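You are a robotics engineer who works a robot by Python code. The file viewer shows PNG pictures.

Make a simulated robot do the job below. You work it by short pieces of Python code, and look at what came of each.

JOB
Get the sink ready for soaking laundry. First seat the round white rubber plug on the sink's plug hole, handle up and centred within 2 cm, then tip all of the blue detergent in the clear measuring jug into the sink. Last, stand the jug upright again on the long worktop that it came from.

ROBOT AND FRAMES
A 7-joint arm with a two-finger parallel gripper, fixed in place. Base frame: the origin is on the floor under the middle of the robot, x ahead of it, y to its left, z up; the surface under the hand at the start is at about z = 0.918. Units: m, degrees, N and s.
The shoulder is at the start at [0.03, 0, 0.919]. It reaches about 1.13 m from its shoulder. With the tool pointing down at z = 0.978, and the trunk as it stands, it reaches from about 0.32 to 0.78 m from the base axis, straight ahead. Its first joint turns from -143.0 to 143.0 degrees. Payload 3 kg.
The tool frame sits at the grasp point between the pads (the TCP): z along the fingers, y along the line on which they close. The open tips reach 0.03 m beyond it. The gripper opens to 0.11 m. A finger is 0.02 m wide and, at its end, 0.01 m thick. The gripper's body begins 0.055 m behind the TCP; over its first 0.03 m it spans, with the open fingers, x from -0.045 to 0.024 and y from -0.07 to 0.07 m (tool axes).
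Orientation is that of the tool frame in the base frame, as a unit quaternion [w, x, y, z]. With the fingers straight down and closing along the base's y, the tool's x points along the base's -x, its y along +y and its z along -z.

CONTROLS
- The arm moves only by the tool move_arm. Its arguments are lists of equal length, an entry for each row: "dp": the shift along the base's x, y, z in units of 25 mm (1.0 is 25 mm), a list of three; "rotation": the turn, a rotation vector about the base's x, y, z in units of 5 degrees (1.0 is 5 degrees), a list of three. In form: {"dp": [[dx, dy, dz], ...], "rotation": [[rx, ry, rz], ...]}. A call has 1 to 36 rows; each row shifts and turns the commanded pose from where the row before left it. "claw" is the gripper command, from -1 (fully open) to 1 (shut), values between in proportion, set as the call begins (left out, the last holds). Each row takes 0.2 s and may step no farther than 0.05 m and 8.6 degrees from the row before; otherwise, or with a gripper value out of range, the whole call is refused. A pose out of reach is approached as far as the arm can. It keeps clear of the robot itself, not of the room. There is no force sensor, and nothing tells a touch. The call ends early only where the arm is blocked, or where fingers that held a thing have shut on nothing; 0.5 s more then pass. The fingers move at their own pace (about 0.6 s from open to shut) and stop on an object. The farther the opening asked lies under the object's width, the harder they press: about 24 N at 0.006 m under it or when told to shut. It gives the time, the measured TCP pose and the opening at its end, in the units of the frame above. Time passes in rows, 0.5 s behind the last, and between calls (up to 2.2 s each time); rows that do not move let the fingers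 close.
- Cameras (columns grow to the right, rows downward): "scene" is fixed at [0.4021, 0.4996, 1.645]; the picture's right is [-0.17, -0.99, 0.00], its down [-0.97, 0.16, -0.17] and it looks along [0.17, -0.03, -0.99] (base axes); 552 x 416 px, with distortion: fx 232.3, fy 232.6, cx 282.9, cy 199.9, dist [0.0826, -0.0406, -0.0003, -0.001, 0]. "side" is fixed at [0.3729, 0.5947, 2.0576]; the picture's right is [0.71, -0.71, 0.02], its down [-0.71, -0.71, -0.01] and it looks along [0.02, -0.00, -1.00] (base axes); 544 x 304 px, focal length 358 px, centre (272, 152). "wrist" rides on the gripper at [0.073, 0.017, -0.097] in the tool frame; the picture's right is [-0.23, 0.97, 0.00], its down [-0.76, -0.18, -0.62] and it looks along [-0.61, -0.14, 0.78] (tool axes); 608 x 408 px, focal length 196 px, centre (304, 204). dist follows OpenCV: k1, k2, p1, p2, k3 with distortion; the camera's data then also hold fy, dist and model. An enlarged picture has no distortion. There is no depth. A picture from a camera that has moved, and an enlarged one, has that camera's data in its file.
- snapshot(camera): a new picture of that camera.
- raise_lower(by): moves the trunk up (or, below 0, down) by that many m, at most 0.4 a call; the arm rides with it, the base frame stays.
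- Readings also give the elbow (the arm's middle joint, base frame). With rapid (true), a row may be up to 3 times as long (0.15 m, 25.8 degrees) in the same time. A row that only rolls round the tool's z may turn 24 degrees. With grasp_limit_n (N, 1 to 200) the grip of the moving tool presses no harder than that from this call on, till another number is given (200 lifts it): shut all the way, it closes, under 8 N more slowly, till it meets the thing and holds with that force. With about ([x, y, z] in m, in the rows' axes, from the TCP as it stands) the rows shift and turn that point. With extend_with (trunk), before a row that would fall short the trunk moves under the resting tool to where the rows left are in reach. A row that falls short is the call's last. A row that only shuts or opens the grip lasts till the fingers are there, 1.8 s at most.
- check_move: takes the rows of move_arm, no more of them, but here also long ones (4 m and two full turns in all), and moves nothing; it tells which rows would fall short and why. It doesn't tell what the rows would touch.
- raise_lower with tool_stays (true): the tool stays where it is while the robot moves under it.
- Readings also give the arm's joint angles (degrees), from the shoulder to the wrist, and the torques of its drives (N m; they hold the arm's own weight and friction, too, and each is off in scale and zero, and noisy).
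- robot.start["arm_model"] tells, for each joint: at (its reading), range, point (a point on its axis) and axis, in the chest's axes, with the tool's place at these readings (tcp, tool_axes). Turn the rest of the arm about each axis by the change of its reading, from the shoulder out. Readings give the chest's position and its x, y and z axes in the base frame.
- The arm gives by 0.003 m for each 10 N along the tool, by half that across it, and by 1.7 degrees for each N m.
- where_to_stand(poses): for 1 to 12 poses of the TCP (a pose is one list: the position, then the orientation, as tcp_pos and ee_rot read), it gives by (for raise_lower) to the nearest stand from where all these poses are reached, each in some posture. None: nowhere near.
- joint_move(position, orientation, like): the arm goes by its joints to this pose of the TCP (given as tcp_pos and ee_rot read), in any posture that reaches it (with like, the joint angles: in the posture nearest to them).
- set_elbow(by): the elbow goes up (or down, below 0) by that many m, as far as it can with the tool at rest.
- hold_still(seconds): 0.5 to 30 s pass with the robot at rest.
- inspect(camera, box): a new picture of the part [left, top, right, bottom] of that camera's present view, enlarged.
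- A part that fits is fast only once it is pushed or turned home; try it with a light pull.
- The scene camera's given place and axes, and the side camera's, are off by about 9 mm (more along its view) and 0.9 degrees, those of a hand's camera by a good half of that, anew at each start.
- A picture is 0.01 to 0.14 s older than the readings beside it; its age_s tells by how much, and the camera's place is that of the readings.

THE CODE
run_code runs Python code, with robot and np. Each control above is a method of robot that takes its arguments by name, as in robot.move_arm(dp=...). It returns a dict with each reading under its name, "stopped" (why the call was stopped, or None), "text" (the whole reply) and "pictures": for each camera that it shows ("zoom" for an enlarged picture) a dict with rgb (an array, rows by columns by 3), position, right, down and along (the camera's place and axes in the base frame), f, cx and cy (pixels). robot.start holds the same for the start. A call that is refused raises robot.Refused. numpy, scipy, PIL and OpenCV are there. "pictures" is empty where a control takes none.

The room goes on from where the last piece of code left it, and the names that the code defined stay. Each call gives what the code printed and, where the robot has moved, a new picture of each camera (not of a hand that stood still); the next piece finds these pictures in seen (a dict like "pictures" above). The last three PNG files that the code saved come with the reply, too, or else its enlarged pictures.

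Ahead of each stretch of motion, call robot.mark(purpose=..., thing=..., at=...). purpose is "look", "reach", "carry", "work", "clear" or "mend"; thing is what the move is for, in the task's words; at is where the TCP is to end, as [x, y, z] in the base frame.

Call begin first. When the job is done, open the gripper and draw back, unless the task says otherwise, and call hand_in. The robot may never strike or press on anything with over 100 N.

Request:
begin()

```text
The code runs in /workdir/runs/start0.
t: 0.0
tcp_pos: [0.3368, 0.4821, 1.2386]
ee_rot: [0.0, -0.001, 1.0, 0.0]
width: 0.11
joint angles: [-49.0, 11.8, -4.5, 7.2, 8.0, 38.3, 57.6]
joint torques: [1.02, -19.06, 2.51, -4.98, 0.0, -0.13, -0.07]
elbow: [0.2094, 0.2818, 1.4506]
trunk travel left (down, up): [-0.297, 0.193]
chest position: [0.0004, 0.0002, 1.0028]
chest axes: [[1.0, 0.0004, -0.0004], [-0.0004, 1.0, -0.0001], [0.0004, 0.0001, 1.0]]
at 0 s; pictures: scene, wrist, side
```

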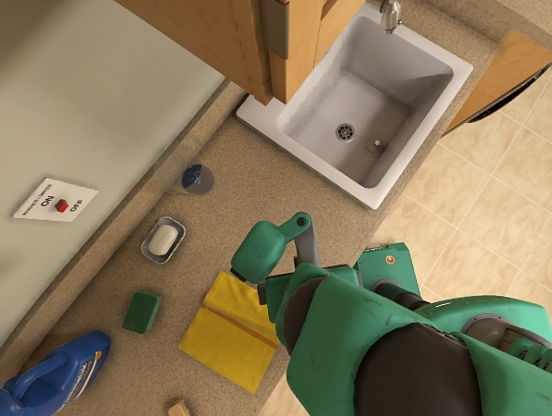

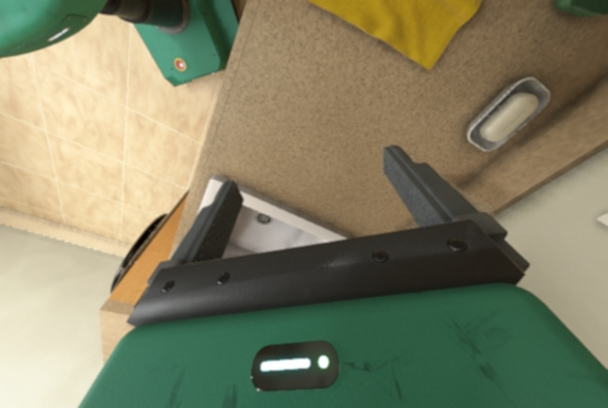

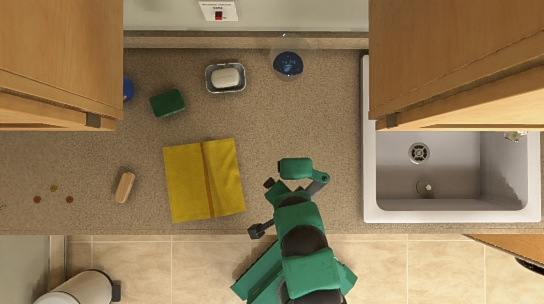

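```python
import json
from PIL import Image
s=robot.start
print({k:v for k,v in s.items() if k not in('pictures',)})
for c,p in s['pictures'].items():
    print(c,{k:v for k,v in p.items() if k!='rgb'})
def save(r,name):
    p=r['pictures']['zoom']; Image.fromarray(p['rgb']).save(name); print(name,p['rgb'].shape,{k:v for k,v in p.items() if k!='rgb'}); return p
z1=save(robot.inspect(camera='scene',box=[320,105,400,165]),'a.png')
z2=save(robot.inspect(camera='side',box=[390,135,460,205]),'b.png')
z3=save(robot.inspect(camera='scene',box=[155,140,235,210]),'c.png')
```

```text
{'stopped': None, 'text': 't: 0.0\ntcp_pos: [0.3368, 0.4821, 1.2386]\nee_rot: [0.0, -0.001, 1.0, 0.0]\nwidth: 0.11\njoint angles: [-49.0, 11.8, -4.5, 7.2, 8.0, 38.3, 57.6]\njoint torques: [1.02, -19.06, 2.51, -4.98, 0.0, -0.13, -0.07]\nelbow: [0.2094, 0.2818, 1.4506]\ntrunk travel left (down, up): [-0.297, 0.193]\nchest position: [0.0004, 0.0002, 1.0028]\nchest axes: [[1.0, 0.0004, -0.0004], [-0.0004, 1.0, -0.0001], [0.0004, 0.0001, 1.0]]', 't': 0.0, 'tcp_pos': [0.3368, 0.4821, 1.2386], 'ee_rot': [0.0, -0.001, 1.0, 0.0], 'width': 0.11, 'joint angles': [-49.0, 11.8, -4.5, 7.2, 8.0, 38.3, 57.6], 'joint torques': [1.02, -19.06, 2.51, -4.98, 0.0, -0.13, -0.07], 'elbow': [0.2094, 0.2818, 1.4506], 'trunk travel left (down, up)': [-0.297, 0.193], 'chest position': [0.0004, 0.0002, 1.0028], 'chest axes': [[1.0, 0.0004, -0.0004], [-0.0004, 1.0, -0.0001], [0.0004, 0.0001, 1.0]], 'arm_model': {'at': [-48.97, 11.82, -4.48, 7.24, 8.04, 38.34, 57.61], 'range': [[-141.0, 141.0], [-24.0, 37.0], [-36.0, 36.0], [-17.0, 37.0], [-164.0, 164.0], [-39.0, 39.0], [-172.0, 172.0]], 'point': [[0.0297, -0.0001, -0.0835], [0.0582, 0.0328, 0.1379], [0.1087, 0.0994, 0.255], [0.2098, 0.282, 0.449], [0.2447, 0.3371, 0.4795], [0.3368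, 0.4823, 0.4332], [0.3368, 0.4823, 0.3732]], 'axis': [[0.0004, 0.0001, -1.0], [-2.2632, 1.9692, -0.0007], [1.0696, 1.2289, -1.16], [-3.2178, 2.3211, -0.5081], [0.4852, 0.7653, 0.423], [-2.5334, 1.6068, -0.001], [0.0004, 0.0001, -1.0]], 'slides': [False, False, False, False, False, False, False], 'tcp': [0.3369, 0.4823, 0.2382], 'tool_axes': [[-1.0, -0.0001, -0.0004], [-0.0001, 1.0, 0.0001], [0.0004, 0.0001, -1.0]]}}
scene {'position': array([0.4021, 0.4996, 1.645 ]), 'right': array([-0.1664, -0.9861,  0.    ]), 'down': array([-0.972 ,  0.164 , -0.1685]), 'along': array([ 0.1661, -0.028 , -0.9857]), 'f': 232.3, 'cx': 282.9, 'cy': 199.9, 'fy': 232.6, 'dist': array([ 0.0826, -0.0406, -0.0003, -0.001 ,  0.    ]), 'model': 'radial', 'age_s': 0.043}
wrist {'position': array([0.2642, 0.4999, 1.3373]), 'right': array([ 2.268e-01,  9.740e-01, -8.000e-04]), 'down': array([ 0.7619, -0.177 ,  0.623 ]), 'along': array([ 0.6066, -0.1419, -0.7822]), 'f': 196.1, 'cx': 304.0, 'cy': 204.0, 'age_s': 0.023}
side {'position': array([0.3729, 0.5947, 2.0576]), 'right': array([ 0.7073, -0.7067,  0.0194]), 'down': array([-0.7066, -0.7075, -0.0142]), 'along': array([ 0.0238, -0.0036, -0.9997]), 'f': 357.6, 'cx': 272.0, 'cy': 152.0, 'age_s': 0.018}
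a.png (417, 552, 3) {'position': array([0.4021, 0.4996, 1.645 ]), 'right': array([-0.1664, -0.9861,  0.    ]), 'down': array([-0.972 ,  0.164 , -0.1685]), 'along': array([ 0.1661, -0.028 , -0.9857]), 'f': 1635.2, 'cx': -258.1, 'cy': 657.9, 'age_s': 0.043}
b.png (304, 544, 3) {'position': array([0.3729, 0.5947, 2.0576]), 'right': array([ 0.7073, -0.7067,  0.0194]), 'down': array([-0.7066, -0.7075, -0.0142]), 'along': array([ 0.0238, -0.0036, -0.9997]), 'f': 1552.8, 'cx': -392.5, 'cy': 73.8, 'age_s': 0.018}
c.png (417, 552, 3) {'position': array([0.4021, 0.4996, 1.645 ]), 'right': array([-0.1664, -0.9861,  0.    ]), 'down': array([-0.972 ,  0.164 , -0.1685]), 'along': array([ 0.1661, -0.028 , -0.9857]), 'f': 1397.9, 'cx': 795.2, 'cy': 356.5, 'age_s': 0.043}
at 0 s; pictures: a.png, b.png, c.png
```

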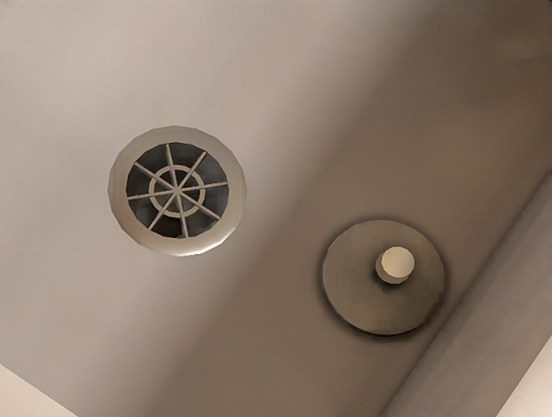

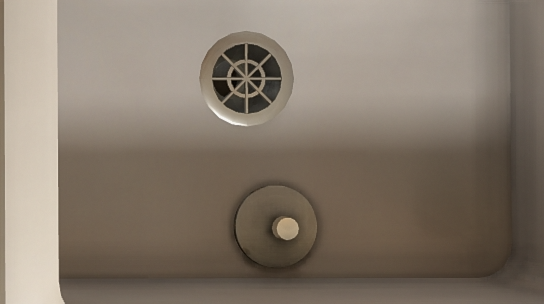

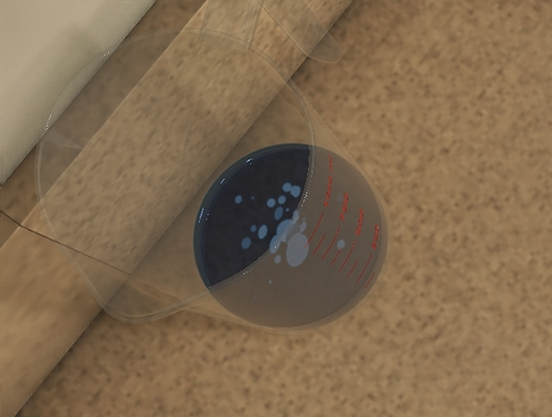

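```python
z4=save(robot.inspect(camera='scene',box=[145,118,245,208]),'a.png')
z5=save(robot.inspect(camera='side',box=[255,25,335,90]),'b.png')
z6=save(robot.inspect(camera='scene',box=[220,0,500,220]),'c.png')
```

```text
a.png (417, 552, 3) {'position': array([0.4021, 0.4996, 1.645 ]), 'right': array([-0.1664, -0.9861,  0.    ]), 'down': array([-0.972 ,  0.164 , -0.1685]), 'along': array([ 0.1661, -0.028 , -0.9857]), 'f': 1090.1, 'cx': 679.4, 'cy': 379.3, 'age_s': 0.043}
b.png (304, 544, 3) {'position': array([0.3729, 0.5947, 2.0576]), 'right': array([ 0.7073, -0.7067,  0.0194]), 'down': array([-0.7066, -0.7075, -0.0142]), 'along': array([ 0.0238, -0.0036, -0.9997]), 'f': 1672.2, 'cx': 164.4, 'cy': 594.0, 'age_s': 0.018}
c.png (417, 552, 3) {'position': array([0.4021, 0.4996, 1.645 ]), 'right': array([-0.1664, -0.9861,  0.    ]), 'down': array([-0.972 ,  0.164 , -0.1685]), 'along': array([ 0.1661, -0.028 , -0.9857]), 'f': 453.8, 'cx': 130.8, 'cy': 378.2, 'age_s': 0.043}
at 0 s; pictures: a.png, b.png, c.png
```

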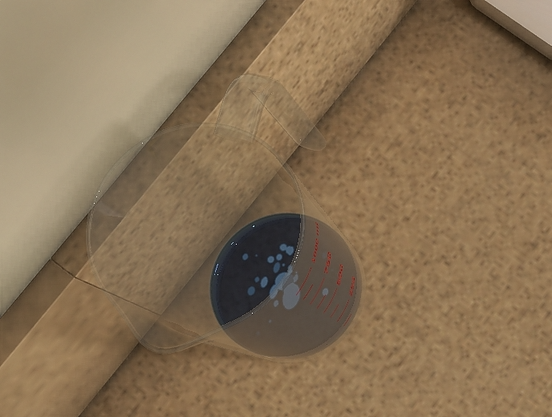

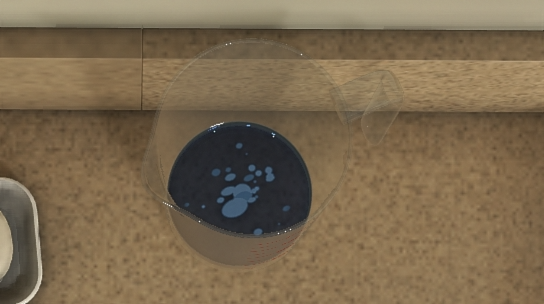

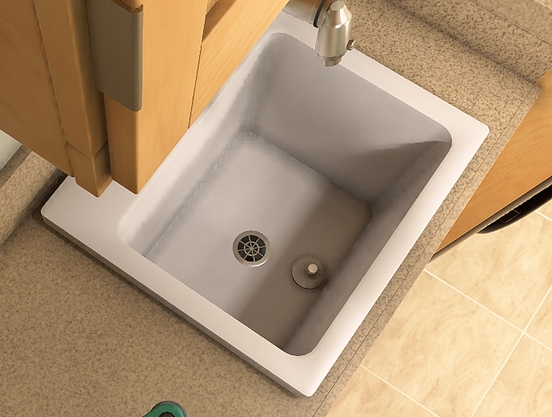

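```python
import cv2
def ray(p,u,v):
    if 'dist' in p and p.get('dist') is not None:
        K=np.array([[p['f'],0,p['cx']],[0,p['fy'],p['cy']],[0,0,1.]])
        x,y=cv2.undistortPoints(np.array([[[u,v]]],float),K,np.array(p['dist']))[0,0]
    else:
        x=(u-p['cx'])/p['f']; y=(v-p['cy'])/p['f']
    d=x*np.array(p['right'])+y*np.array(p['down'])+np.array(p['along'])
    return np.array(p['position']),d/np.linalg.norm(d)
def onz(p,u,v,z):
    o,d=ray(p,u,v); return o+d*(z-o[2])/d[2]
def tri(*rs):
    A=np.zeros((3,3));b=np.zeros(3)
    for o,d in rs:
        M=np.eye(3)-np.outer(d,d);A+=M;b+=M@o
    x=np.linalg.solve(A,b)
    return x,[round(float(np.linalg.norm(np.cross(x-o,d))),4) for o,d in rs]
def proj(p,X):
    X=np.atleast_2d(X)-np.array(p['position'])
    c=np.stack([X@np.array(p['right']),X@np.array(p['down']),X@np.array(p['along'])],1)
    if 'dist' in p and p.get('dist') is not None:
        K=np.array([[p['f'],0,p['cx']],[0,p['fy'],p['cy']],[0,0,1.]])
        return cv2.projectPoints(c,np.zeros(3),np.zeros(3),K,np.array(p['dist']))[0][:,0]
    return np.stack([p['cx']+p['f']*c[:,0]/c[:,2],p['cy']+p['f']*c[:,1]/c[:,2]],1)
U=np.array([1,-1,0])/2**.5; V=np.array([1,1,0])/2**.5; Z=np.array([0,0,1.])
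def uv(x): return np.array([x@U,x@V,x[2]])
def B(u,v,z): return u*U+v*V+z*Z
np.set_printoptions(precision=4,suppress=True)
SC=s['pictures']['scene'];SD=s['pictures']['side'];WR0=s['pictures']['wrist']
def T(name,*rs):
    x,e=tri(*rs);print(name,x,'uv',uv(x),e);return x
T('drain',ray(z1,177,191),ray(z2,247,78))
T('knob top',ray(z1,398,262),ray(z2,287.5,229))
T('plug disc',ray(z1,383,277),ray(z2,276,226))
T('liquid',ray(z4,283,283),ray(z5,240,192))
T('sink FL',ray(z6,308,396),ray(SD,364,222))
T('sink FR',ray(z6,490,128),ray(SD,541,222))
T('sink BL',ray(z6,40,211),ray(SD,362,55))
T('soap',ray(SC,163,240),ray(SD,225,77),ray(WR0,510,117))
T('cloth',ray(SC,220,271),ray(SD,234,139),ray(WR0,430,69))
T('cloth2',ray(SC,179,346),ray(SD,164,147))
T('cloth3',ray(SC,254,393),ray(SD,171,222))
T('drain w',ray(z1,177,191),ray(z2,247,78),ray(WR0,264,218))
T('plug w',ray(z1,383,277),ray(z2,276,226),ray(WR0,264,218))
z7=save(robot.inspect(camera='side',box=[340,20,544,240]),'a.png')
z8=save(robot.inspect(camera='scene',box=[220,0,420,130]),'b.png')
z9=save(robot.inspect(camera='wrist',box=[170,150,370,280]),'c.png')
```

```text
drain [0.7577 0.2145 0.8222] uv [0.3841 0.6875 0.8222] [0.0119, 0.0119]
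knob top [0.6718 0.142  0.9029] uv [0.3747 0.5754 0.9029] [0.0093, 0.0093]
plug disc [0.671  0.1438 0.8878] uv [0.3728 0.5762 0.8878] [0.0096, 0.0096]
liquid [0.6457 0.7526 0.8739] uv [-0.0756  0.9888  0.8739] [0.0049, 0.0049]
sink FL [0.4314 0.3125 1.1884] uv [0.0841 0.526  1.1884] [0.0003, 0.0003]
sink FR [ 0.7956 -0.1041  1.0403] uv [0.6362 0.4889 1.0403] [0.0089, 0.0089]
sink BL [0.829  0.5954 0.9258] uv [0.1652 1.0072 0.9258] [0.0129, 0.0129]
soap [0.4606 0.8596 0.9316] uv [-0.2822  0.9335  0.9316] [0.0091, 0.0032, 0.007]
cloth [0.3433 0.7031 0.9236] uv [-0.2544  0.7399  0.9236] [0.0051, 0.0018, 0.0036]
cloth2 [0.1598 0.8485 0.8866] uv [-0.487   0.713   0.8866] [0.0041, 0.0041]
cloth3 [0.0018 0.6561 0.8802] uv [-0.4627  0.4652  0.8802] [0.0069, 0.0069]
drain w [0.8078 0.176  0.6869] uv [0.4468 0.6957 0.6869] [0.0198, 0.0086, 0.0114]
plug w [0.677  0.1799 0.8645] uv [0.3515 0.6059 0.8645] [0.0498, 0.0362, 0.0849]
a.png (304, 544, 3) {'position': array([0.3729, 0.5947, 2.0576]), 'right': array([ 0.7073, -0.7067,  0.0194]), 'down': array([-0.7066, -0.7075, -0.0142]), 'along': array([ 0.0238, -0.0036, -0.9997]), 'f': 494.1, 'cx': 168.1, 'cy': 182.4, 'age_s': 0.018}
b.png (417, 552, 3) {'position': array([0.4021, 0.4996, 1.645 ]), 'right': array([-0.1664, -0.9861,  0.    ]), 'down': array([-0.972 ,  0.164 , -0.1685]), 'along': array([ 0.1661, -0.028 , -0.9857]), 'f': 654.8, 'cx': 175.0, 'cy': 575.2, 'age_s': 0.043}
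c.png (408, 608, 3) {'position': array([0.2642, 0.4999, 1.3373]), 'right': array([ 0.2268,  0.974 , -0.0008]), 'down': array([ 0.7619, -0.177 ,  0.623 ]), 'along': array([ 0.6066, -0.1419, -0.7822]), 'f': 596.1, 'cx': 407.4, 'cy': 170.6, 'age_s': 0.023}
at 0 s; pictures: a.png, b.png, c.png
```

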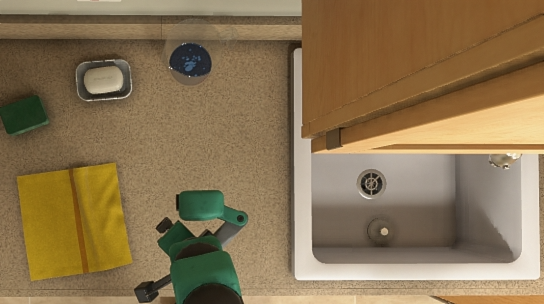

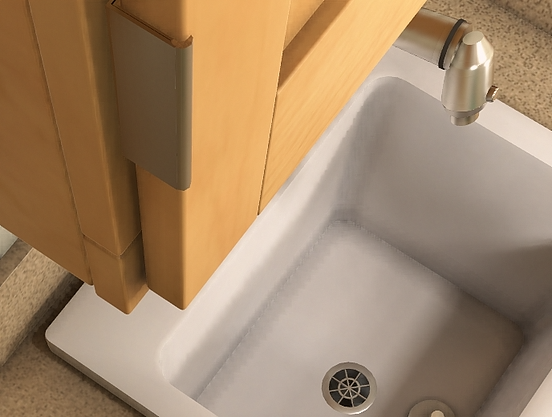

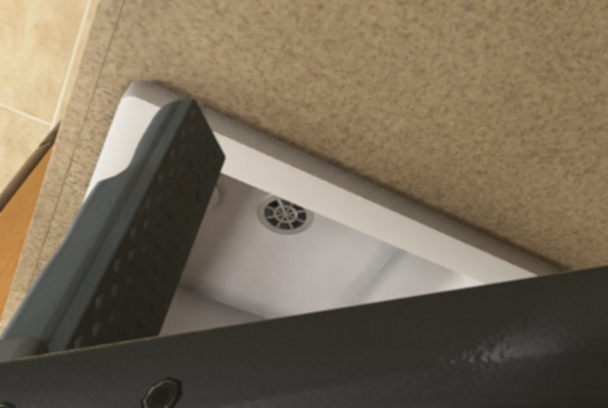

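```python
def zoom(cam,box):
    return robot.inspect(camera=cam,box=box)['pictures']['zoom']
def sheet(ps,name,cols=2):
    h=max(p['rgb'].shape[0] for p in ps);w=max(p['rgb'].shape[1] for p in ps)
    rows=(len(ps)+cols-1)//cols
    im=np.zeros((rows*h,cols*w,3),np.uint8)
    for i,p in enumerate(ps):
        a=p['rgb'];im[(i//cols)*h:(i//cols)*h+a.shape[0],(i%cols)*w:(i%cols)*w+a.shape[1]]=a
    Image.fromarray(im).save(name)
def mosaic(cam,box,k,nx,ny):
    # returns an undistorted high-res picture of the box
    base=s['pictures'][cam]
    l,t,r,b=box
    ps=[]
    for j in range(ny):
        for i in range(nx):
            ps.append(zoom(cam,[int(l+(r-l)*i/nx),int(t+(b-t)*j/ny),int(np.ceil(l+(r-l)*(i+1)/nx)),int(np.ceil(t+(b-t)*(j+1)/ny))]))
    f=base['f']*k
    xs=[(-p['cx']/p['f'],(p['rgb'].shape[1]-p['cx'])/p['f']) for p in ps];ys=[(-p['cy']/p['f'],(p['rgb'].shape[0]-p['cy'])/p['f']) for p in ps]
    x0=min(a for a,_ in xs);x1=max(a for _,a in xs);y0=min(a for a,_ in ys);y1=max(a for _,a in ys)
    W=int((x1-x0)*f);H=int((y1-y0)*f)
    out=np.zeros((H,W,3),np.float32);wt=np.zeros((H,W,1),np.float32)
    cx=-x0*f;cy=-y0*f
    for p in ps:
        sc=f/p['f']
        M=np.array([[sc,0,cx-sc*p['cx']+0.5*sc-0.5],[0,sc,cy-sc*p['cy']+0.5*sc-0.5]])
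        out+=cv2.warpAffine(p['rgb'].astype(np.float32),M,(W,H),flags=cv2.INTER_LINEAR)
        wt[...,0]+=cv2.warpAffine(np.ones(p['rgb'].shape[:2],np.float32),M,(W,H),flags=cv2.INTER_LINEAR)
    q={k_:ps[0][k_] for k_ in('position','right','down','along')}
    q.update(f=f,cx=cx,cy=cy,rgb=np.clip(out/np.maximum(wt,1e-3),0,255).astype(np.uint8))
    return q
MS=mosaic('scene',[0,0,552,416],2.5,3,3);Image.fromarray(MS['rgb']).save('a.png')
MD=mosaic('side',[0,0,544,304],2.7,3,3);Image.fromarray(MD['rgb']).save('b.png')
MW=mosaic('wrist',[0,0,608,408],2.4,3,3);Image.fromarray(MW['rgb']).save('c.png')
for p in (MS,MD,MW): print(p['rgb'].shape,p['f'],p['cx'],p['cy'])
```

```text
(1099, 1468, 3) 580.75 767.8773436203749 512.8105439076269
(820, 1469, 3) 965.5200000000001 734.5599324324327 410.45472972972976
(979, 1459, 3) 470.64 729.6402520006811 489.64599589322376
at 0 s; pictures: a.png, b.png, c.png
```

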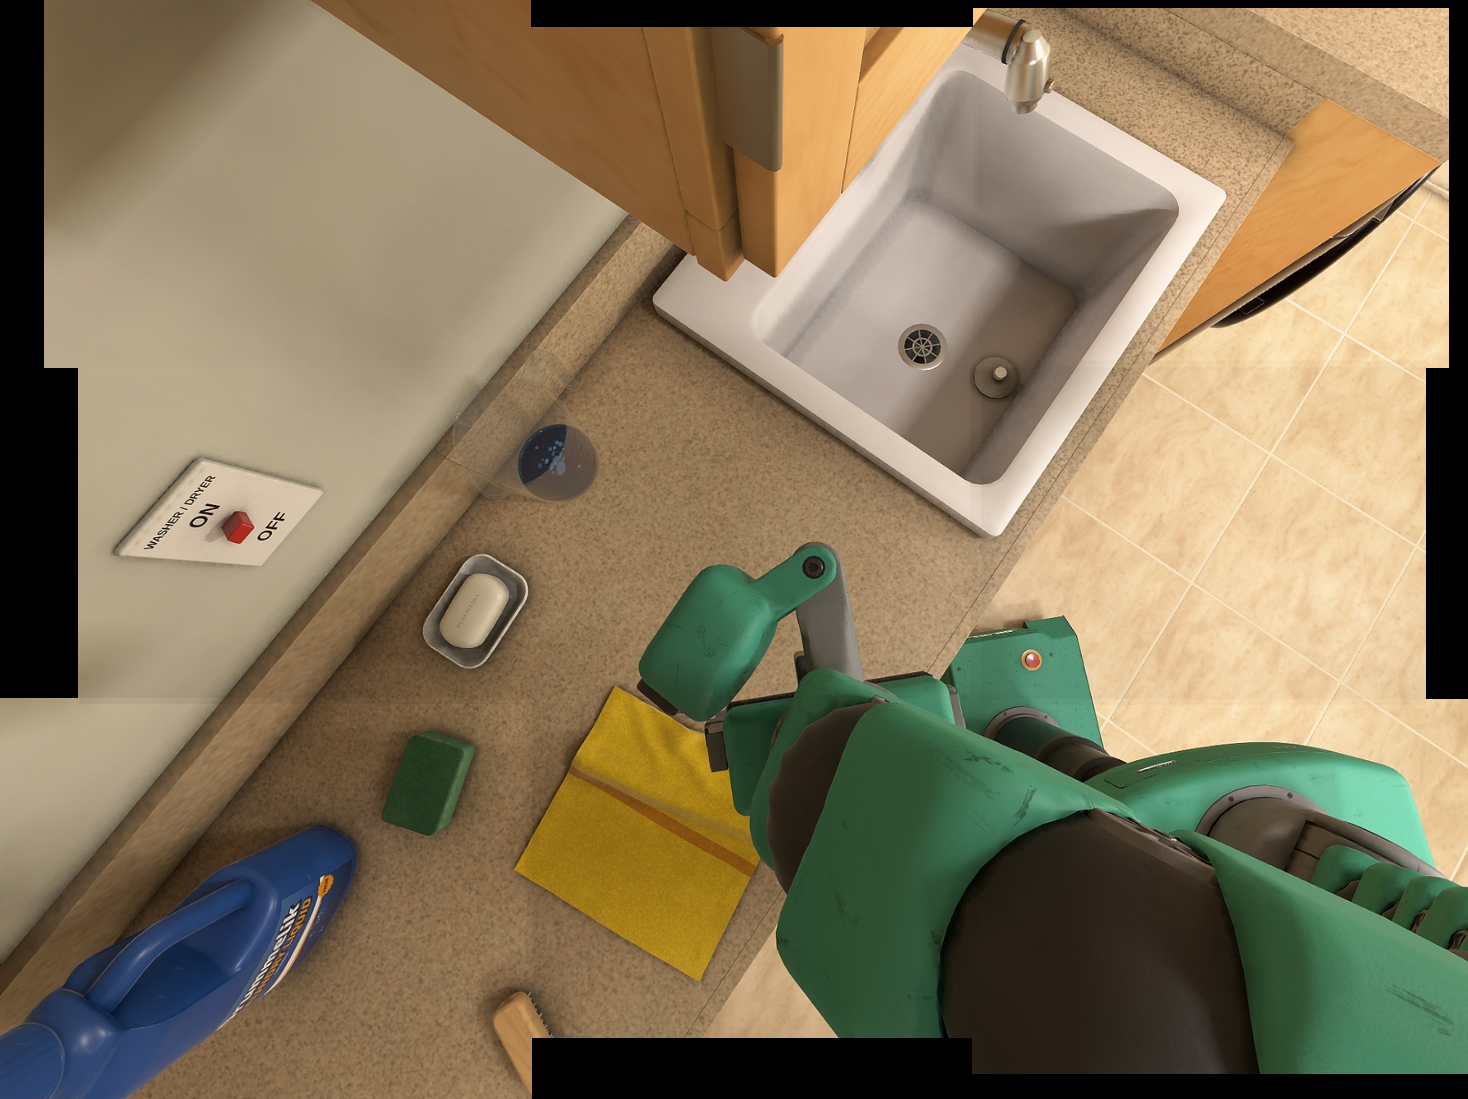

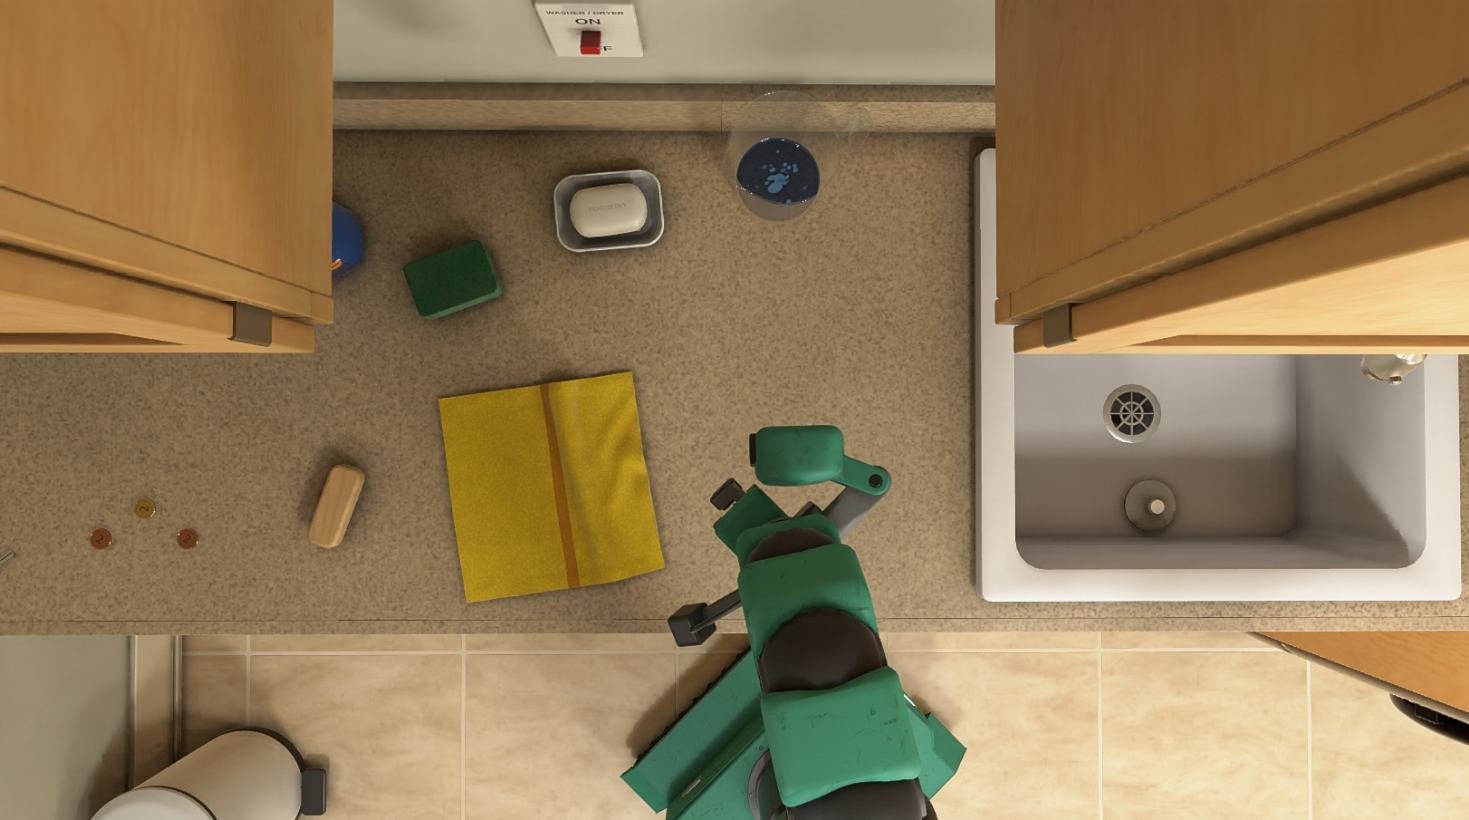

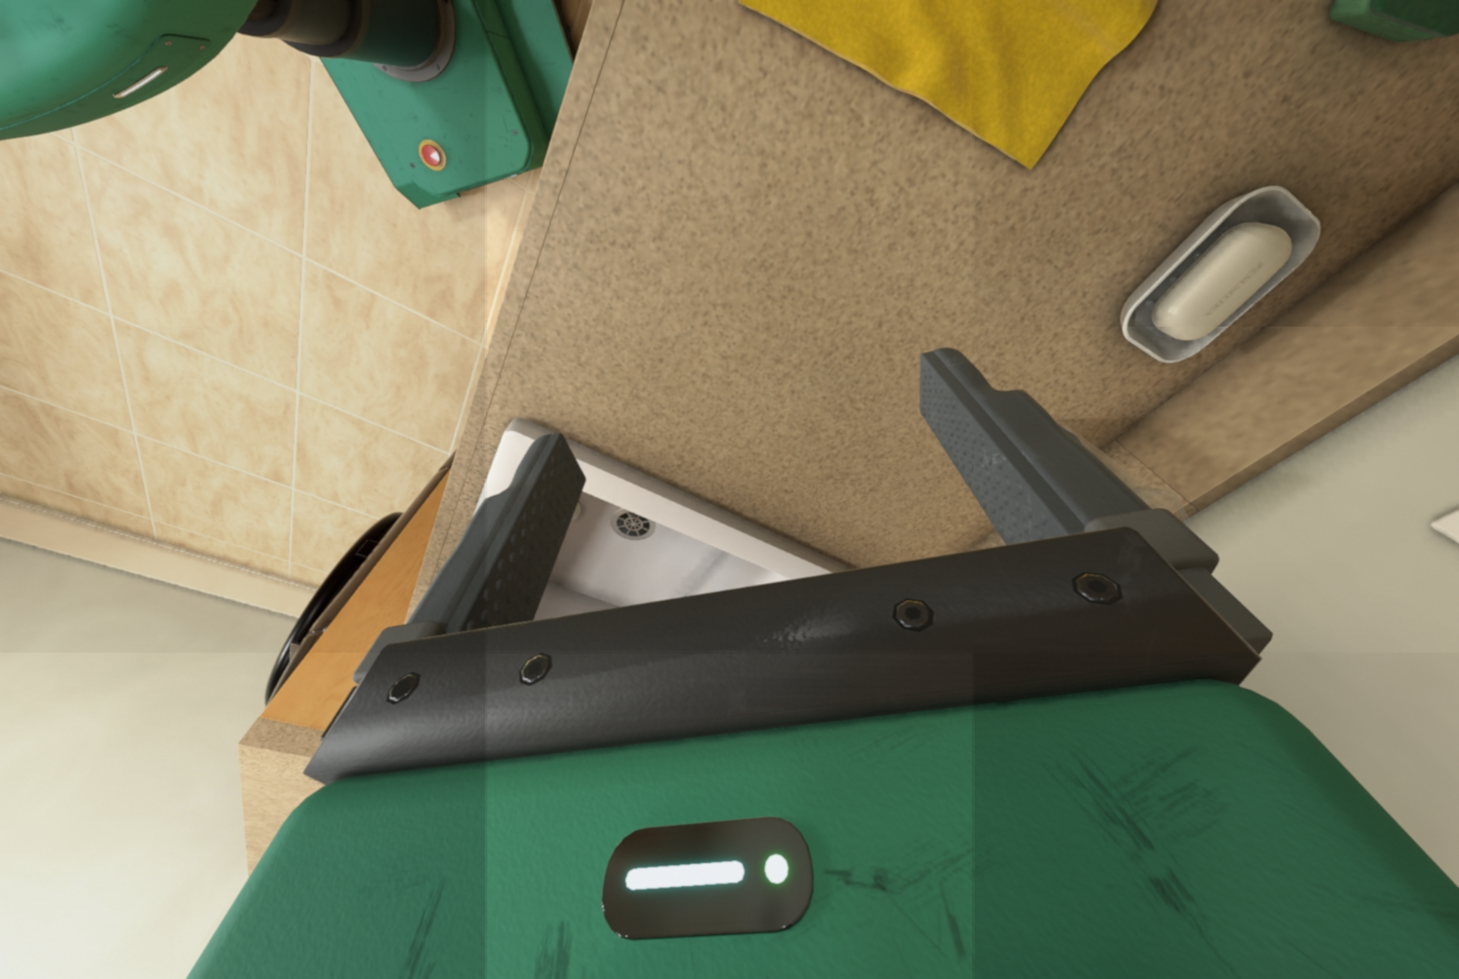

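```python
from scipy.spatial.transform import Rotation as Rot
from scipy.optimize import least_squares
def rect(p,u0,u1,v0,v1,z,res=0.001):
    us=np.arange(u0,u1,res);vs=np.arange(v1,v0,-res)
    uu,vv=np.meshgrid(us,vs)
    X=uu[...,None]*U+vv[...,None]*V+z*Z
    q=proj(p,X.reshape(-1,3)).reshape(*uu.shape,2).astype(np.float32)
    return cv2.remap(p['rgb'],q[...,0],q[...,1],cv2.INTER_LINEAR),us,vs
ims=[rect(p,-0.7,0.8,0.4,1.1,0.918) for p in (MS,MD,MW)]
Image.fromarray(np.vstack([i[0] for i in ims])).save('a.png')
def hp(a):
    g=cv2.cvtColor(a,cv2.COLOR_RGB2GRAY).astype(np.float32)
    return cv2.GaussianBlur(g,(0,0),1.0)-cv2.GaussianBlur(g,(0,0),5)
G=[hp(i[0]) for i in ims];us,vs=ims[0][1:]
def match(g0,g1,x,y,h=25,sr=50):
    if min(x,y)-h-sr<0 or x+h+sr>=g0.shape[1] or y+h+sr>=g0.shape[0]: return None
    t=g0[y-h:y+h+1,x-h:x+h+1];w=g1[y-h-sr:y+h+sr+1,x-h-sr:x+h+sr+1]
    if t.std()>4: return None
    r=cv2.matchTemplate(w,t,cv2.TM_CCOEFF_NORMED);_,m,_,l=cv2.minMaxLoc(r)
    if not(0<l[0]<2*sr and 0<l[1]<2*sr): return None
    a,b,c=r[l[1],l[0]-1:l[0]+2];dx=.5*(a-c)/(a-2*b+c)
    a,b,c=r[l[1]-1:l[1]+2,l[0]];dy=.5*(a-c)/(a-2*b+c)
    return l[0]-sr+dx,l[1]-sr+dy,m
plane=[]
for y in range(80,620,45):
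    for x in range(80,900,45):
        o={}
        for k,p in ((0,MS),(2,MW)):
            r=match(G[1],G[k],x,y)
            if r and r[2]>0.5:
                o[k]=proj(p,B(us[x]+r[0]*.001,vs[y]-r[1]*.001,.918))[0]
                print(k,round(us[x],3),round(vs[y],3),np.round(r,2),end=' | ')
        if o:
            o[1]=proj(MD,B(us[x],vs[y],.918))[0];plane.append(o)
print(len(plane))
```

```text
0 -0.575 0.975 [12.98  6.27  0.91] | 0 -0.53 0.975 [12.66  6.47  0.92] | 0 -0.485 0.975 [12.43  6.66  0.93] | 2 -0.485 0.975 [-3.98  0.87  0.81] | 0 -0.44 0.975 [12.19  6.74  0.92] | 2 -0.44 0.975 [-44.92 -16.     1.  ] | 0 -0.395 0.975 [12.16  6.79  0.97] | 2 -0.395 0.975 [0.82 8.43 0.94] | 0 -0.17 0.975 [13.11  7.72  0.92] | 2 -0.17 0.975 [-1.99  7.3   0.93] | 0 0.01 0.975 [15.53  8.34  0.92] | 2 0.01 0.975 [-4.37  6.5   0.72] | 0 0.055 0.975 [16.34  8.53  0.93] | 2 0.055 0.975 [-5.07  6.44  0.79] | 0 0.1 0.975 [17.21  8.66  0.93] | 0 -0.575 0.93 [11.87  6.6   0.69] | 0 -0.53 0.93 [12.06  6.58  0.95] | 2 -0.53 0.93 [ 41.01 -46.97   0.82] | 0 -0.485 0.93 [11.9   6.81  0.96] | 2 -0.485 0.93 [-11.   -14.12   0.93] | 0 -0.44 0.93 [11.67  6.98  0.92] | 0 -0.395 0.93 [11.59  7.06  0.93] | 2 -0.395 0.93 [0.94 7.62 0.94] | 0 -0.17 0.93 [12.68  8.19  0.96] | 2 -0.17 0.93 [-1.88  6.45  0.94] | 0 0.01 0.93 [15.02  9.01  0.98] | 2 0.01 0.93 [-4.15  5.65  0.94] | 0 0.055 0.93 [15.84  9.22  0.96] | 2 0.055 0.93 [-4.64  5.5   0.91] | 0 0.1 0.93 [16.72  9.45  0.92] | 2 0.1 0.93 [-5.33  5.22  0.79] | 2 -0.53 0.885 [36.02 42.02  0.71] | 2 -0.485 0.885 [-5.97 43.76  1.  ] | 0 -0.44 0.885 [3.81 2.38 0.66] | 0 -0.395 0.885 [10.76  7.55  0.87] | 2 -0.395 0.885 [0.79 6.84 0.89] | 0 -0.17 0.885 [12.12  8.61  0.96] | 2 -0.17 0.885 [-1.64  5.77  0.94] | 0 -0.125 0.885 [12.61  8.88  0.96] | 0 -0.08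 0.885 [13.18  9.09  0.98] | 0 -0.035 0.885 [13.83  9.36  0.96] | 0 0.01 0.885 [14.56  9.62  0.94] | 2 0.01 0.885 [-3.77  4.86  0.95] | 0 0.055 0.885 [15.43  9.96  0.95] | 2 0.055 0.885 [-4.36  4.51  0.91] | 0 0.1 0.885 [16.2  10.21  0.94] | 2 0.1 0.885 [-4.84  4.35  0.93] | 0 -0.575 0.84 [11.14  6.52  0.88] | 0 -0.53 0.84 [1.96 4.87 0.6 ] | 2 -0.53 0.84 [39.04 -0.19  1.  ] | 0 -0.35 0.84 [10.5   7.98  0.92] | 2 -0.35 0.84 [0.59 5.75 0.95] | 0 -0.305 0.84 [10.73  8.14  0.96] | 2 -0.305 0.84 [0.08 5.59 0.96] | 0 -0.26 0.84 [10.92  8.46  0.95] | 2 -0.26 0.84 [-0.37  5.37  0.94] | 0 -0.215 0.84 [11.23  8.85  0.97] | 2 -0.215 0.84 [-0.86  5.14  0.97] | 0 -0.17 0.84 [11.66  9.07  0.97] | 2 -0.17 0.84 [-1.4   4.88  0.95] | 0 -0.125 0.84 [12.09  9.4   0.96] | 0 -0.08 0.84 [12.66  9.72  0.96] | 0 -0.035 0.84 [13.3  10.02  0.96] | 2 -0.035 0.84 [-2.78  4.29  0.7 ] | 0 0.01 0.84 [14.02 10.33  0.96] | 2 0.01 0.84 [-3.38  4.03  0.96] | 0 0.055 0.84 [14.82 10.65  0.95] | 2 0.055 0.84 [-3.89  3.83  0.96] | 0 0.1 0.84 [15.78 10.95  0.96] | 2 0.1 0.84 [-4.46  3.54  0.92] | 0 -0.575 0.795 [10.59  6.66  0.94] | 0 -0.53 0.795 [10.17  7.28  0.66] | 0 -0.44 0.795 [9.87 7.23 0.88] | 0 -0.395 0.795 [9.9  7.97 0.96] | 2 -0.395 0.795 [-37.    46.73   1.  ] | 0 -0.35 0.795 [9.95 8.33 0.95] | 2 -0.35 0.795 [1.01 4.93 0.64] | 0 -0.305 0.795 [10.19  8.61  0.96] | 2 -0.305 0.795 [0.23 4.89 0.97] | 0 -0.26 0.795 [10.43  8.98  0.95] | 2 -0.26 0.795 [-0.22  4.65  0.95] | 0 -0.215 0.795 [10.77  9.22  0.97] | 2 -0.215 0.795 [-0.74  4.51  0.95] | 0 -0.17 0.795 [11.1   9.62  0.97] | 2 -0.17 0.795 [-1.15  4.2   0.96] | 0 -0.125 0.795 [11.59  9.95  0.95] | 0 -0.08 0.795 [12.18 10.28  0.96] | 2 -0.08 0.795 [-2.15  3.71  0.6 ] | 0 -0.035 0.795 [12.81 10.69  0.95] | 2 -0.035 0.795 [-2.53  3.53  0.92] | 0 0.01 0.795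 [13.61 11.06  0.96] | 2 0.01 0.795 [-3.06  3.33  0.96] | 0 0.055 0.795 [14.37 11.32  0.94] | 2 0.055 0.795 [-3.52  3.12  0.94] | 0 0.1 0.795 [15.21 11.77  0.94] | 2 0.1 0.795 [-3.95  2.83  0.95] | 0 -0.62 0.75 [10.28  6.54  0.75] | 0 -0.575 0.75 [9.97 6.77 0.97] | 0 -0.53 0.75 [9.69 7.16 0.97] | 0 -0.485 0.75 [9.5  7.57 0.93] | 2 -0.485 0.75 [ 29.05 -34.16   1.  ] | 2 -0.215 0.75 [-0.48  3.77  0.94] | 2 -0.17 0.75 [-0.95  3.58  0.96] | 2 -0.125 0.75 [-1.29  3.29  0.96] | 2 -0.08 0.75 [-1.77  3.11  0.97] | 0 -0.035 0.75 [12.39 11.23  0.94] | 2 -0.035 0.75 [-2.25  2.95  0.97] | 0 0.01 0.75 [13.13 11.66  0.96] | 2 0.01 0.75 [-2.67  2.68  0.95] | 0 0.055 0.75 [13.97 12.07  0.97] | 2 0.055 0.75 [-3.14  2.44  0.95] | 0 0.1 0.75 [14.86 12.45  0.93] | 2 0.1 0.75 [-3.52  2.24  0.93] | 0 -0.62 0.705 [9.66 6.52 0.94] | 0 -0.575 0.705 [9.29 6.98 0.97] | 0 -0.53 0.705 [9.09 7.4  0.96] | 0 -0.305 0.705 [7.76 9.07 0.82] | 2 -0.17 0.705 [-0.59  2.96  0.97] | 0 0.055 0.705 [13.54 12.87  0.94] | 2 0.055 0.705 [-2.75  1.88  0.96] | 0 0.1 0.705 [14.49 13.35  0.91] | 2 0.1 0.705 [-3.17  1.54  0.94] | 0 -0.53 0.66 [8.53 7.45 0.91] | 0 -0.44 0.66 [7.1  8.27 0.91] | 2 -0.44 0.66 [ 30.02 -47.95   0.58] | 0 -0.395 0.66 [7.04 8.73 0.92] | 2 -0.395 0.66 [ -6.93 -37.86   1.  ] | 0 -0.305 0.66 [7.07 9.77 0.88] | 0 -0.53 0.615 [7.83 7.76 0.95] | 0 -0.44 0.615 [6.35 8.84 0.93] | 0 -0.395 0.615 [6.51 9.18 0.88] | 2 -0.395 0.615 [39.09 -8.04  1.  ] | 0 -0.305 0.615 [ 6.12 10.39  0.84] | 2 -0.305 0.615 [-40.03   7.05   1.  ] | 0 0.1 0.615 [13.5  14.92  0.93] | 2 0.1 0.615 [-2.28  0.65  0.95] | 0 -0.53 0.57 [7.22 8.08 0.97] | 0 -0.44 0.57 [5.72 9.41 0.96] | 0 -0.395 0.57 [5.94 9.74 0.9 ] | 0 -0.305 0.57 [ 5.87 10.4   0.71] | 2 -0.305 0.57 [-21.99  -8.96   1.  ] | 2 -0.26 0.57 [-37.    39.05   0.81] | 0 0.1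 0.57 [12.98 15.8   0.95] | 2 0.1 0.57 [-1.86  0.23  0.97] | 0 -0.395 0.525 [ 5.37 10.23  0.91] | 0 -0.35 0.525 [ 5.7  10.9   0.97] | 2 -0.35 0.525 [ 34.99 -30.96   1.  ] | 0 0.055 0.525 [11.67 16.1   0.95] | 2 0.055 0.525 [-1.2   0.09  0.98] | 0 0.1 0.525 [12.49 16.76  0.92] | 2 0.1 0.525 [-1.46 -0.16  0.95] | 95
at 0 s; pictures: none, as the robot has not moved
```

```python
cams=[MS,MD,MW]
def corr(p,c):
    q=dict(p);R=Rot.from_rotvec(c[3:6]).as_matrix()
    M=np.stack([p['right'],p['down'],p['along']],1);uu,_,vt=np.linalg.svd(M);M=uu@vt
    q['position']=np.array(p['position'])+M@c[:3]
    M=M@R
    q['right'],q['down'],q['along']=M.T
    return q
# filter
pl=[]
for o in plane:
    a=onz(MD,*o[1],.918);o2={1:o[1]};ua=uv(a)
    if -0.49<ua[0]<-0.22 and 0.46<ua[1]<0.75: continue
    for k in (0,2):
        if k in o:
            d=uv(onz(cams[k],*o[k],.918)-a)*1000
            if k==0 and d[0]>5 : o2[k]=o[k]
            if k==2 and abs(d[0])<6 and abs(d[1])<9 and ua[0]>-0.42: o2[k]=o[k]
    if len(o2)>1: pl.append(o2)
pts={'drain':{0:(922,347),1:(1132,413),2:(633,524)},'knob':{0:(1000,373),1:(1157,507)},
'btn':{0:(1031,659),2:(432,154)},'swR':{0:(323,490),1:(643,56),2:(1431,525)},'swL':{0:(261,565),1:(556,56)},
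'seam':{0:(446,459),1:(721,99),2:(1188,500)},'door':{0:(776,277),1:(1015,352)},'frame':{0:(727,281),1:(997,323)},
'pivot':{0:(813,567),1:(875,481)},'clothA':{0:(615,686),1:(632,372),2:(1031,168)},
't1':{0:(1192,582),2:(303,257)},'t2':{0:(1270,455),2:(297,393)},'t3':{0:(1345,335),2:(293,490)},'tap':{0:(1048,86),1:(1395,379)},'hinge':{0:(779,170),1:(1046,345)}}
def res(c):
    cs=[corr(cams[i],c[6*i:6*i+6]) for i in range(3)]
    r=[]
    for o in pl:
        X=np.mean([onz(cs[k],*o[k],.918+c[18]) for k in o],0)
        for k in o: r+=list((proj(cs[k],X)[0]-o[k])/0.3)
    for n,o in pts.items():
        X,_=tri(*[ray(cs[k],*o[k]) for k in o])
        if n in('t1','t2','t3'): X=np.mean([onz(cs[k],*o[k],0) for k in o],0)
        for k in o: r+=list((proj(cs[k],X)[0]-o[k])/1.0)
    sg=np.array([.005,.005,.008,.009,.009,.009]*2+[.003,.003,.004,.005,.005,.005]+[.002])
    return np.r_[r,c/sg]
sol=least_squares(res,np.zeros(19),loss='soft_l1',x_scale=.01)
C=sol.x;print(C[:18].reshape(3,6),C[18],np.sqrt(np.mean(sol.fun**2)))
cs=[corr(cams[i],C[6*i:6*i+6]) for i in range(3)]
for n,o in pts.items(): T(n,*[ray(cs[k],*o[k]) for k in o])
for n,o in {'FL':{0:(997,535),1:(984,600),2:(510,425)},'FR':{0:(1227,192),1:(1460,598)},'BL':{0:(652,297),1:(980,150)}}.items(): T(n,*[ray(cs[k],*o[k]) for k in o])
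```

```text
[[-0.0072 -0.0033  0.0105 -0.0085 -0.0154 -0.0074]
 [-0.0001  0.0046 -0.0018  0.005  -0.0003  0.0007]
 [-0.0005  0.0007 -0.003  -0.0046  0.0016  0.0089]] -0.0006512933477927453 0.2954250014607146
drain [0.8032 0.1896 0.6971] uv [0.4339 0.702  0.6971] [0.0008, 0.0006, 0.0002]
knob [0.7306 0.0752 0.7097] uv [0.4634 0.5698 0.7097] [0.0001, 0.0001]
btn [ 0.1931 -0.0717  0.213 ] uv [0.1873 0.0858 0.213 ] [0.0007, 0.0007]
swR [0.5784 0.9019 1.1152] uv [-0.2288  1.0467  1.1152] [0.0006, 0.0004, 0.0004]
swL [0.5183 0.9625 1.1128] uv [-0.3141  1.047   1.1128] [0.0006, 0.0006]
seam [0.626  0.841  1.0164] uv [-0.1521  1.0373  1.0164] [0.0012, 0.0009, 0.0003]
door [0.5546 0.4823 1.3915] uv [0.0511 0.7332 1.3915] [0.0001, 0.0001]
frame [0.563  0.5043 1.3808] uv [0.0415 0.7547 1.3808] [0.0004, 0.0004]
pivot [0.4222 0.4877 1.3884] uv [-0.0463  0.6434  1.3884] [0.0001, 0.0001]
clothA [0.3467 0.7091 0.9251] uv [-0.2562  0.7466  0.9251] [0.0002, 0.0005, 0.0006]
t1 [ 0.2942 -0.6546 -0.0166] uv [ 0.6709 -0.2548 -0.0166] [0.0, 0.0]
t2 [ 0.6082 -0.9325  0.0288] uv [ 1.0895 -0.2293  0.0288] [0.0011, 0.0011]
t3 [ 0.9213 -1.2466  0.0297] uv [ 1.5329 -0.23    0.0297] [0.0031, 0.0031]
tap [0.8754 0.1545 1.1243] uv [0.5098 0.7282 1.1243] [0.0003, 0.0003]
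hinge [0.5531 0.482  1.4585] uv [0.0503 0.7319 1.4585] [0.0005, 0.0005]
FL [0.4513 0.2272 0.9271] uv [0.1585 0.4797 0.9271] [0.0014, 0.0013, 0.0017]
FR [ 0.8443 -0.1618  0.9445] uv [0.7114 0.4826 0.9445] [0.0005, 0.0005]
BL [0.8158 0.6019 0.9519] uv [0.1513 1.0025 0.9519] [0.0024, 0.0024]
at 0 s; pictures: none, as the robot has not moved
```

```python
CS,CD,CW=C[:6],C[6:12],C[12:18]
ms,md,mw=cs
for n,px in {'inner FL':(1016,560),'inner front':(1200,569),'inner right':(1425,450),'outer front':(1200,600),'outer left':(980,450),'outer right':(1459,450)}.items(): print(n,uv(onz(md,*px,.944)))
for n,px in {'inner BL':(755,330),'inner back':(790,280),'inner back2':(935,88),'inner BR':(960,70),'inner left':(860,411),'inner front':(1090,350),'inner right':(1100,152)}.items(): print(n,uv(onz(ms,*px,.944)))
for n,px in {'floor front':(1200,537),'floor right':(1297,450)}.items(): print(n,uv(onz(md,*px,.70)))
for n,px in {'floor BR':(920,195),'floor FR':(1080,295),'floor back':(850,280),'floor front':(1000,425)}.items(): print(n,uv(onz(ms,*px,.70)))
print('counter edge',uv(onz(md,400,634,.918)),uv(onz(md,1200,632,.918)),'backsplash',uv(onz(md,500,130,.918)),uv(onz(md,950,133,.918)))
a1=corr(z1,CS);a2=corr(z2,CD)
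T('drain',ray(a1,177,191),ray(a2,247,78))
T('knob top',ray(a1,398,262),ray(a2,287.5,229))
T('plug disc',ray(a1,383.5,277),ray(a2,276,226))
for z in(.70,.71,.72,.73,.74,.75):print(z,uv(onz(a1,383.5,277,z)),uv(onz(a2,276,226,z)),uv(onz(a1,398,262,z)),uv(onz(a2,287.5,229,z)))
print('disc d',82/1552.8*1.355,'knob d',23/1552.8*1.32,'drain d',95/1552.8*1.36)
def Rq(q): return Rot.from_quat([q[1],q[2],q[3],q[0]]).as_matrix()
def qR(R): q=Rot.from_matrix(R).as_quat(); return [float(q[3]),float(q[0]),float(q[1]),float(q[2])]
R0=Rq(s['ee_rot']);P0=np.array(s['tcp_pos'])
def ontool(p,px,ax,val,P=P0,R=R0):
    o,d=ray(p,*px);o=R.T@(o-P);d=R.T@d;return o+d*(val-o[ax])/d[ax]
for px in[(305,772),(1260,660),(1135,527),(385,642),(1235,685),(325,790),(1450,880),(190,975)]: print(px,ontool(mw,px,0,.024))
for px in[(921,354),(558,433)]: print(px,ontool(mw,px,0,.01))
for px in[(921,410),(585,480)]: print(px,ontool(mw,px,0,-.01))
h1=corr(zoom('scene',[215,195,385,325]),CS);h2=corr(zoom('side',[235,150,345,245]),CD)
for n,h in(('a.png',h1),('b.png',h2)): Image.fromarray(h['rgb']).resize((h['rgb'].shape[1]*2,h['rgb'].shape[0]*2),Image.LANCZOS).save(n)
```

```text
inner FL [0.1904 0.5278 0.944 ]
inner front [0.4055 0.5167 0.944 ]
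inner right [0.6728 0.6548 0.944 ]
outer front [0.4052 0.4808 0.944 ]
outer left [0.1492 0.6552 0.944 ]
outer right [0.7131 0.6548 0.944 ]
inner BL [0.1969 0.8717 0.944 ]
inner back [0.2787 0.8756 0.944 ]
inner back2 [0.6236 0.88   0.944 ]
inner BR [0.6669 0.8678 0.944 ]
inner left [0.1862 0.7027 0.944 ]
inner front [0.4197 0.5144 0.944 ]
inner right [0.6677 0.6478 0.944 ]
floor front [0.529  0.5263 0.7   ]
floor right [0.6696 0.6495 0.7   ]
floor BR [0.6695 0.8636 0.7   ]
floor FR [0.6688 0.5336 0.7   ]
floor back [0.4621 0.8715 0.7   ]
floor front [0.3919 0.5202 0.7   ]
counter edge [-0.5266  0.44    0.918 ] [0.4179 0.4383 0.918 ] backsplash [-0.4127  1.0335  0.918 ] [0.1223 1.0329 0.918 ]
drain [0.8087 0.1843 0.682 ] uv [0.4415 0.7022 0.682 ] [0.0002, 0.0002]
knob top [0.7274 0.0796 0.7225] uv [0.4581 0.5706 0.7225] [0.0002, 0.0002]
plug disc [0.7284 0.079  0.698 ] uv [0.4591 0.5709 0.698 ] [0.0006, 0.0006]
0.7 [0.4581 0.5705 0.7   ] [0.4582 0.5716 0.7   ] [0.4711 0.5686 0.7   ] [0.4684 0.569  0.7   ]
0.71 [0.4524 0.5713 0.71  ] [0.4537 0.5724 0.71  ] [0.4653 0.5694 0.71  ] [0.4638 0.5698 0.71  ]
0.72 [0.4468 0.5721 0.72  ] [0.4492 0.5732 0.72  ] [0.4595 0.5702 0.72  ] [0.4592 0.5706 0.72  ]
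0.73 [0.4411 0.5729 0.73  ] [0.4447 0.574  0.73  ] [0.4538 0.5711 0.73  ] [0.4546 0.5714 0.73  ]
0.74 [0.4355 0.5738 0.74  ] [0.4401 0.5748 0.74  ] [0.448  0.5719 0.74  ] [0.45   0.5722 0.74  ]
0.75 [0.4299 0.5746 0.75  ] [0.4356 0.5756 0.75  ] [0.4422 0.5727 0.75  ] [0.4454 0.573  0.75  ]
disc d 0.07155461102524473 knob d 0.01955177743431221 drain d 0.08320453374549203
(305, 772) [ 0.024  -0.0486 -0.0775]
(1260, 660) [ 0.024   0.0563 -0.0777]
(1135, 527) [ 0.024   0.0567 -0.0599]
(385, 642) [ 0.024  -0.0492 -0.0589]
(1235, 685) [ 0.024   0.0528 -0.0797]
(325, 790) [ 0.024  -0.0438 -0.0799]
(1450, 880) [ 0.024   0.055  -0.0936]
(190, 975) [ 0.024  -0.0469 -0.0952]
(921, 354) [0.01   0.058  0.0243]
(558, 433) [ 0.01   -0.0523  0.0251]
(921, 410) [-0.01    0.0591  0.027 ]
(585, 480) [-0.01   -0.0526  0.0262]
at 0 s; pictures: a.png, b.png
```

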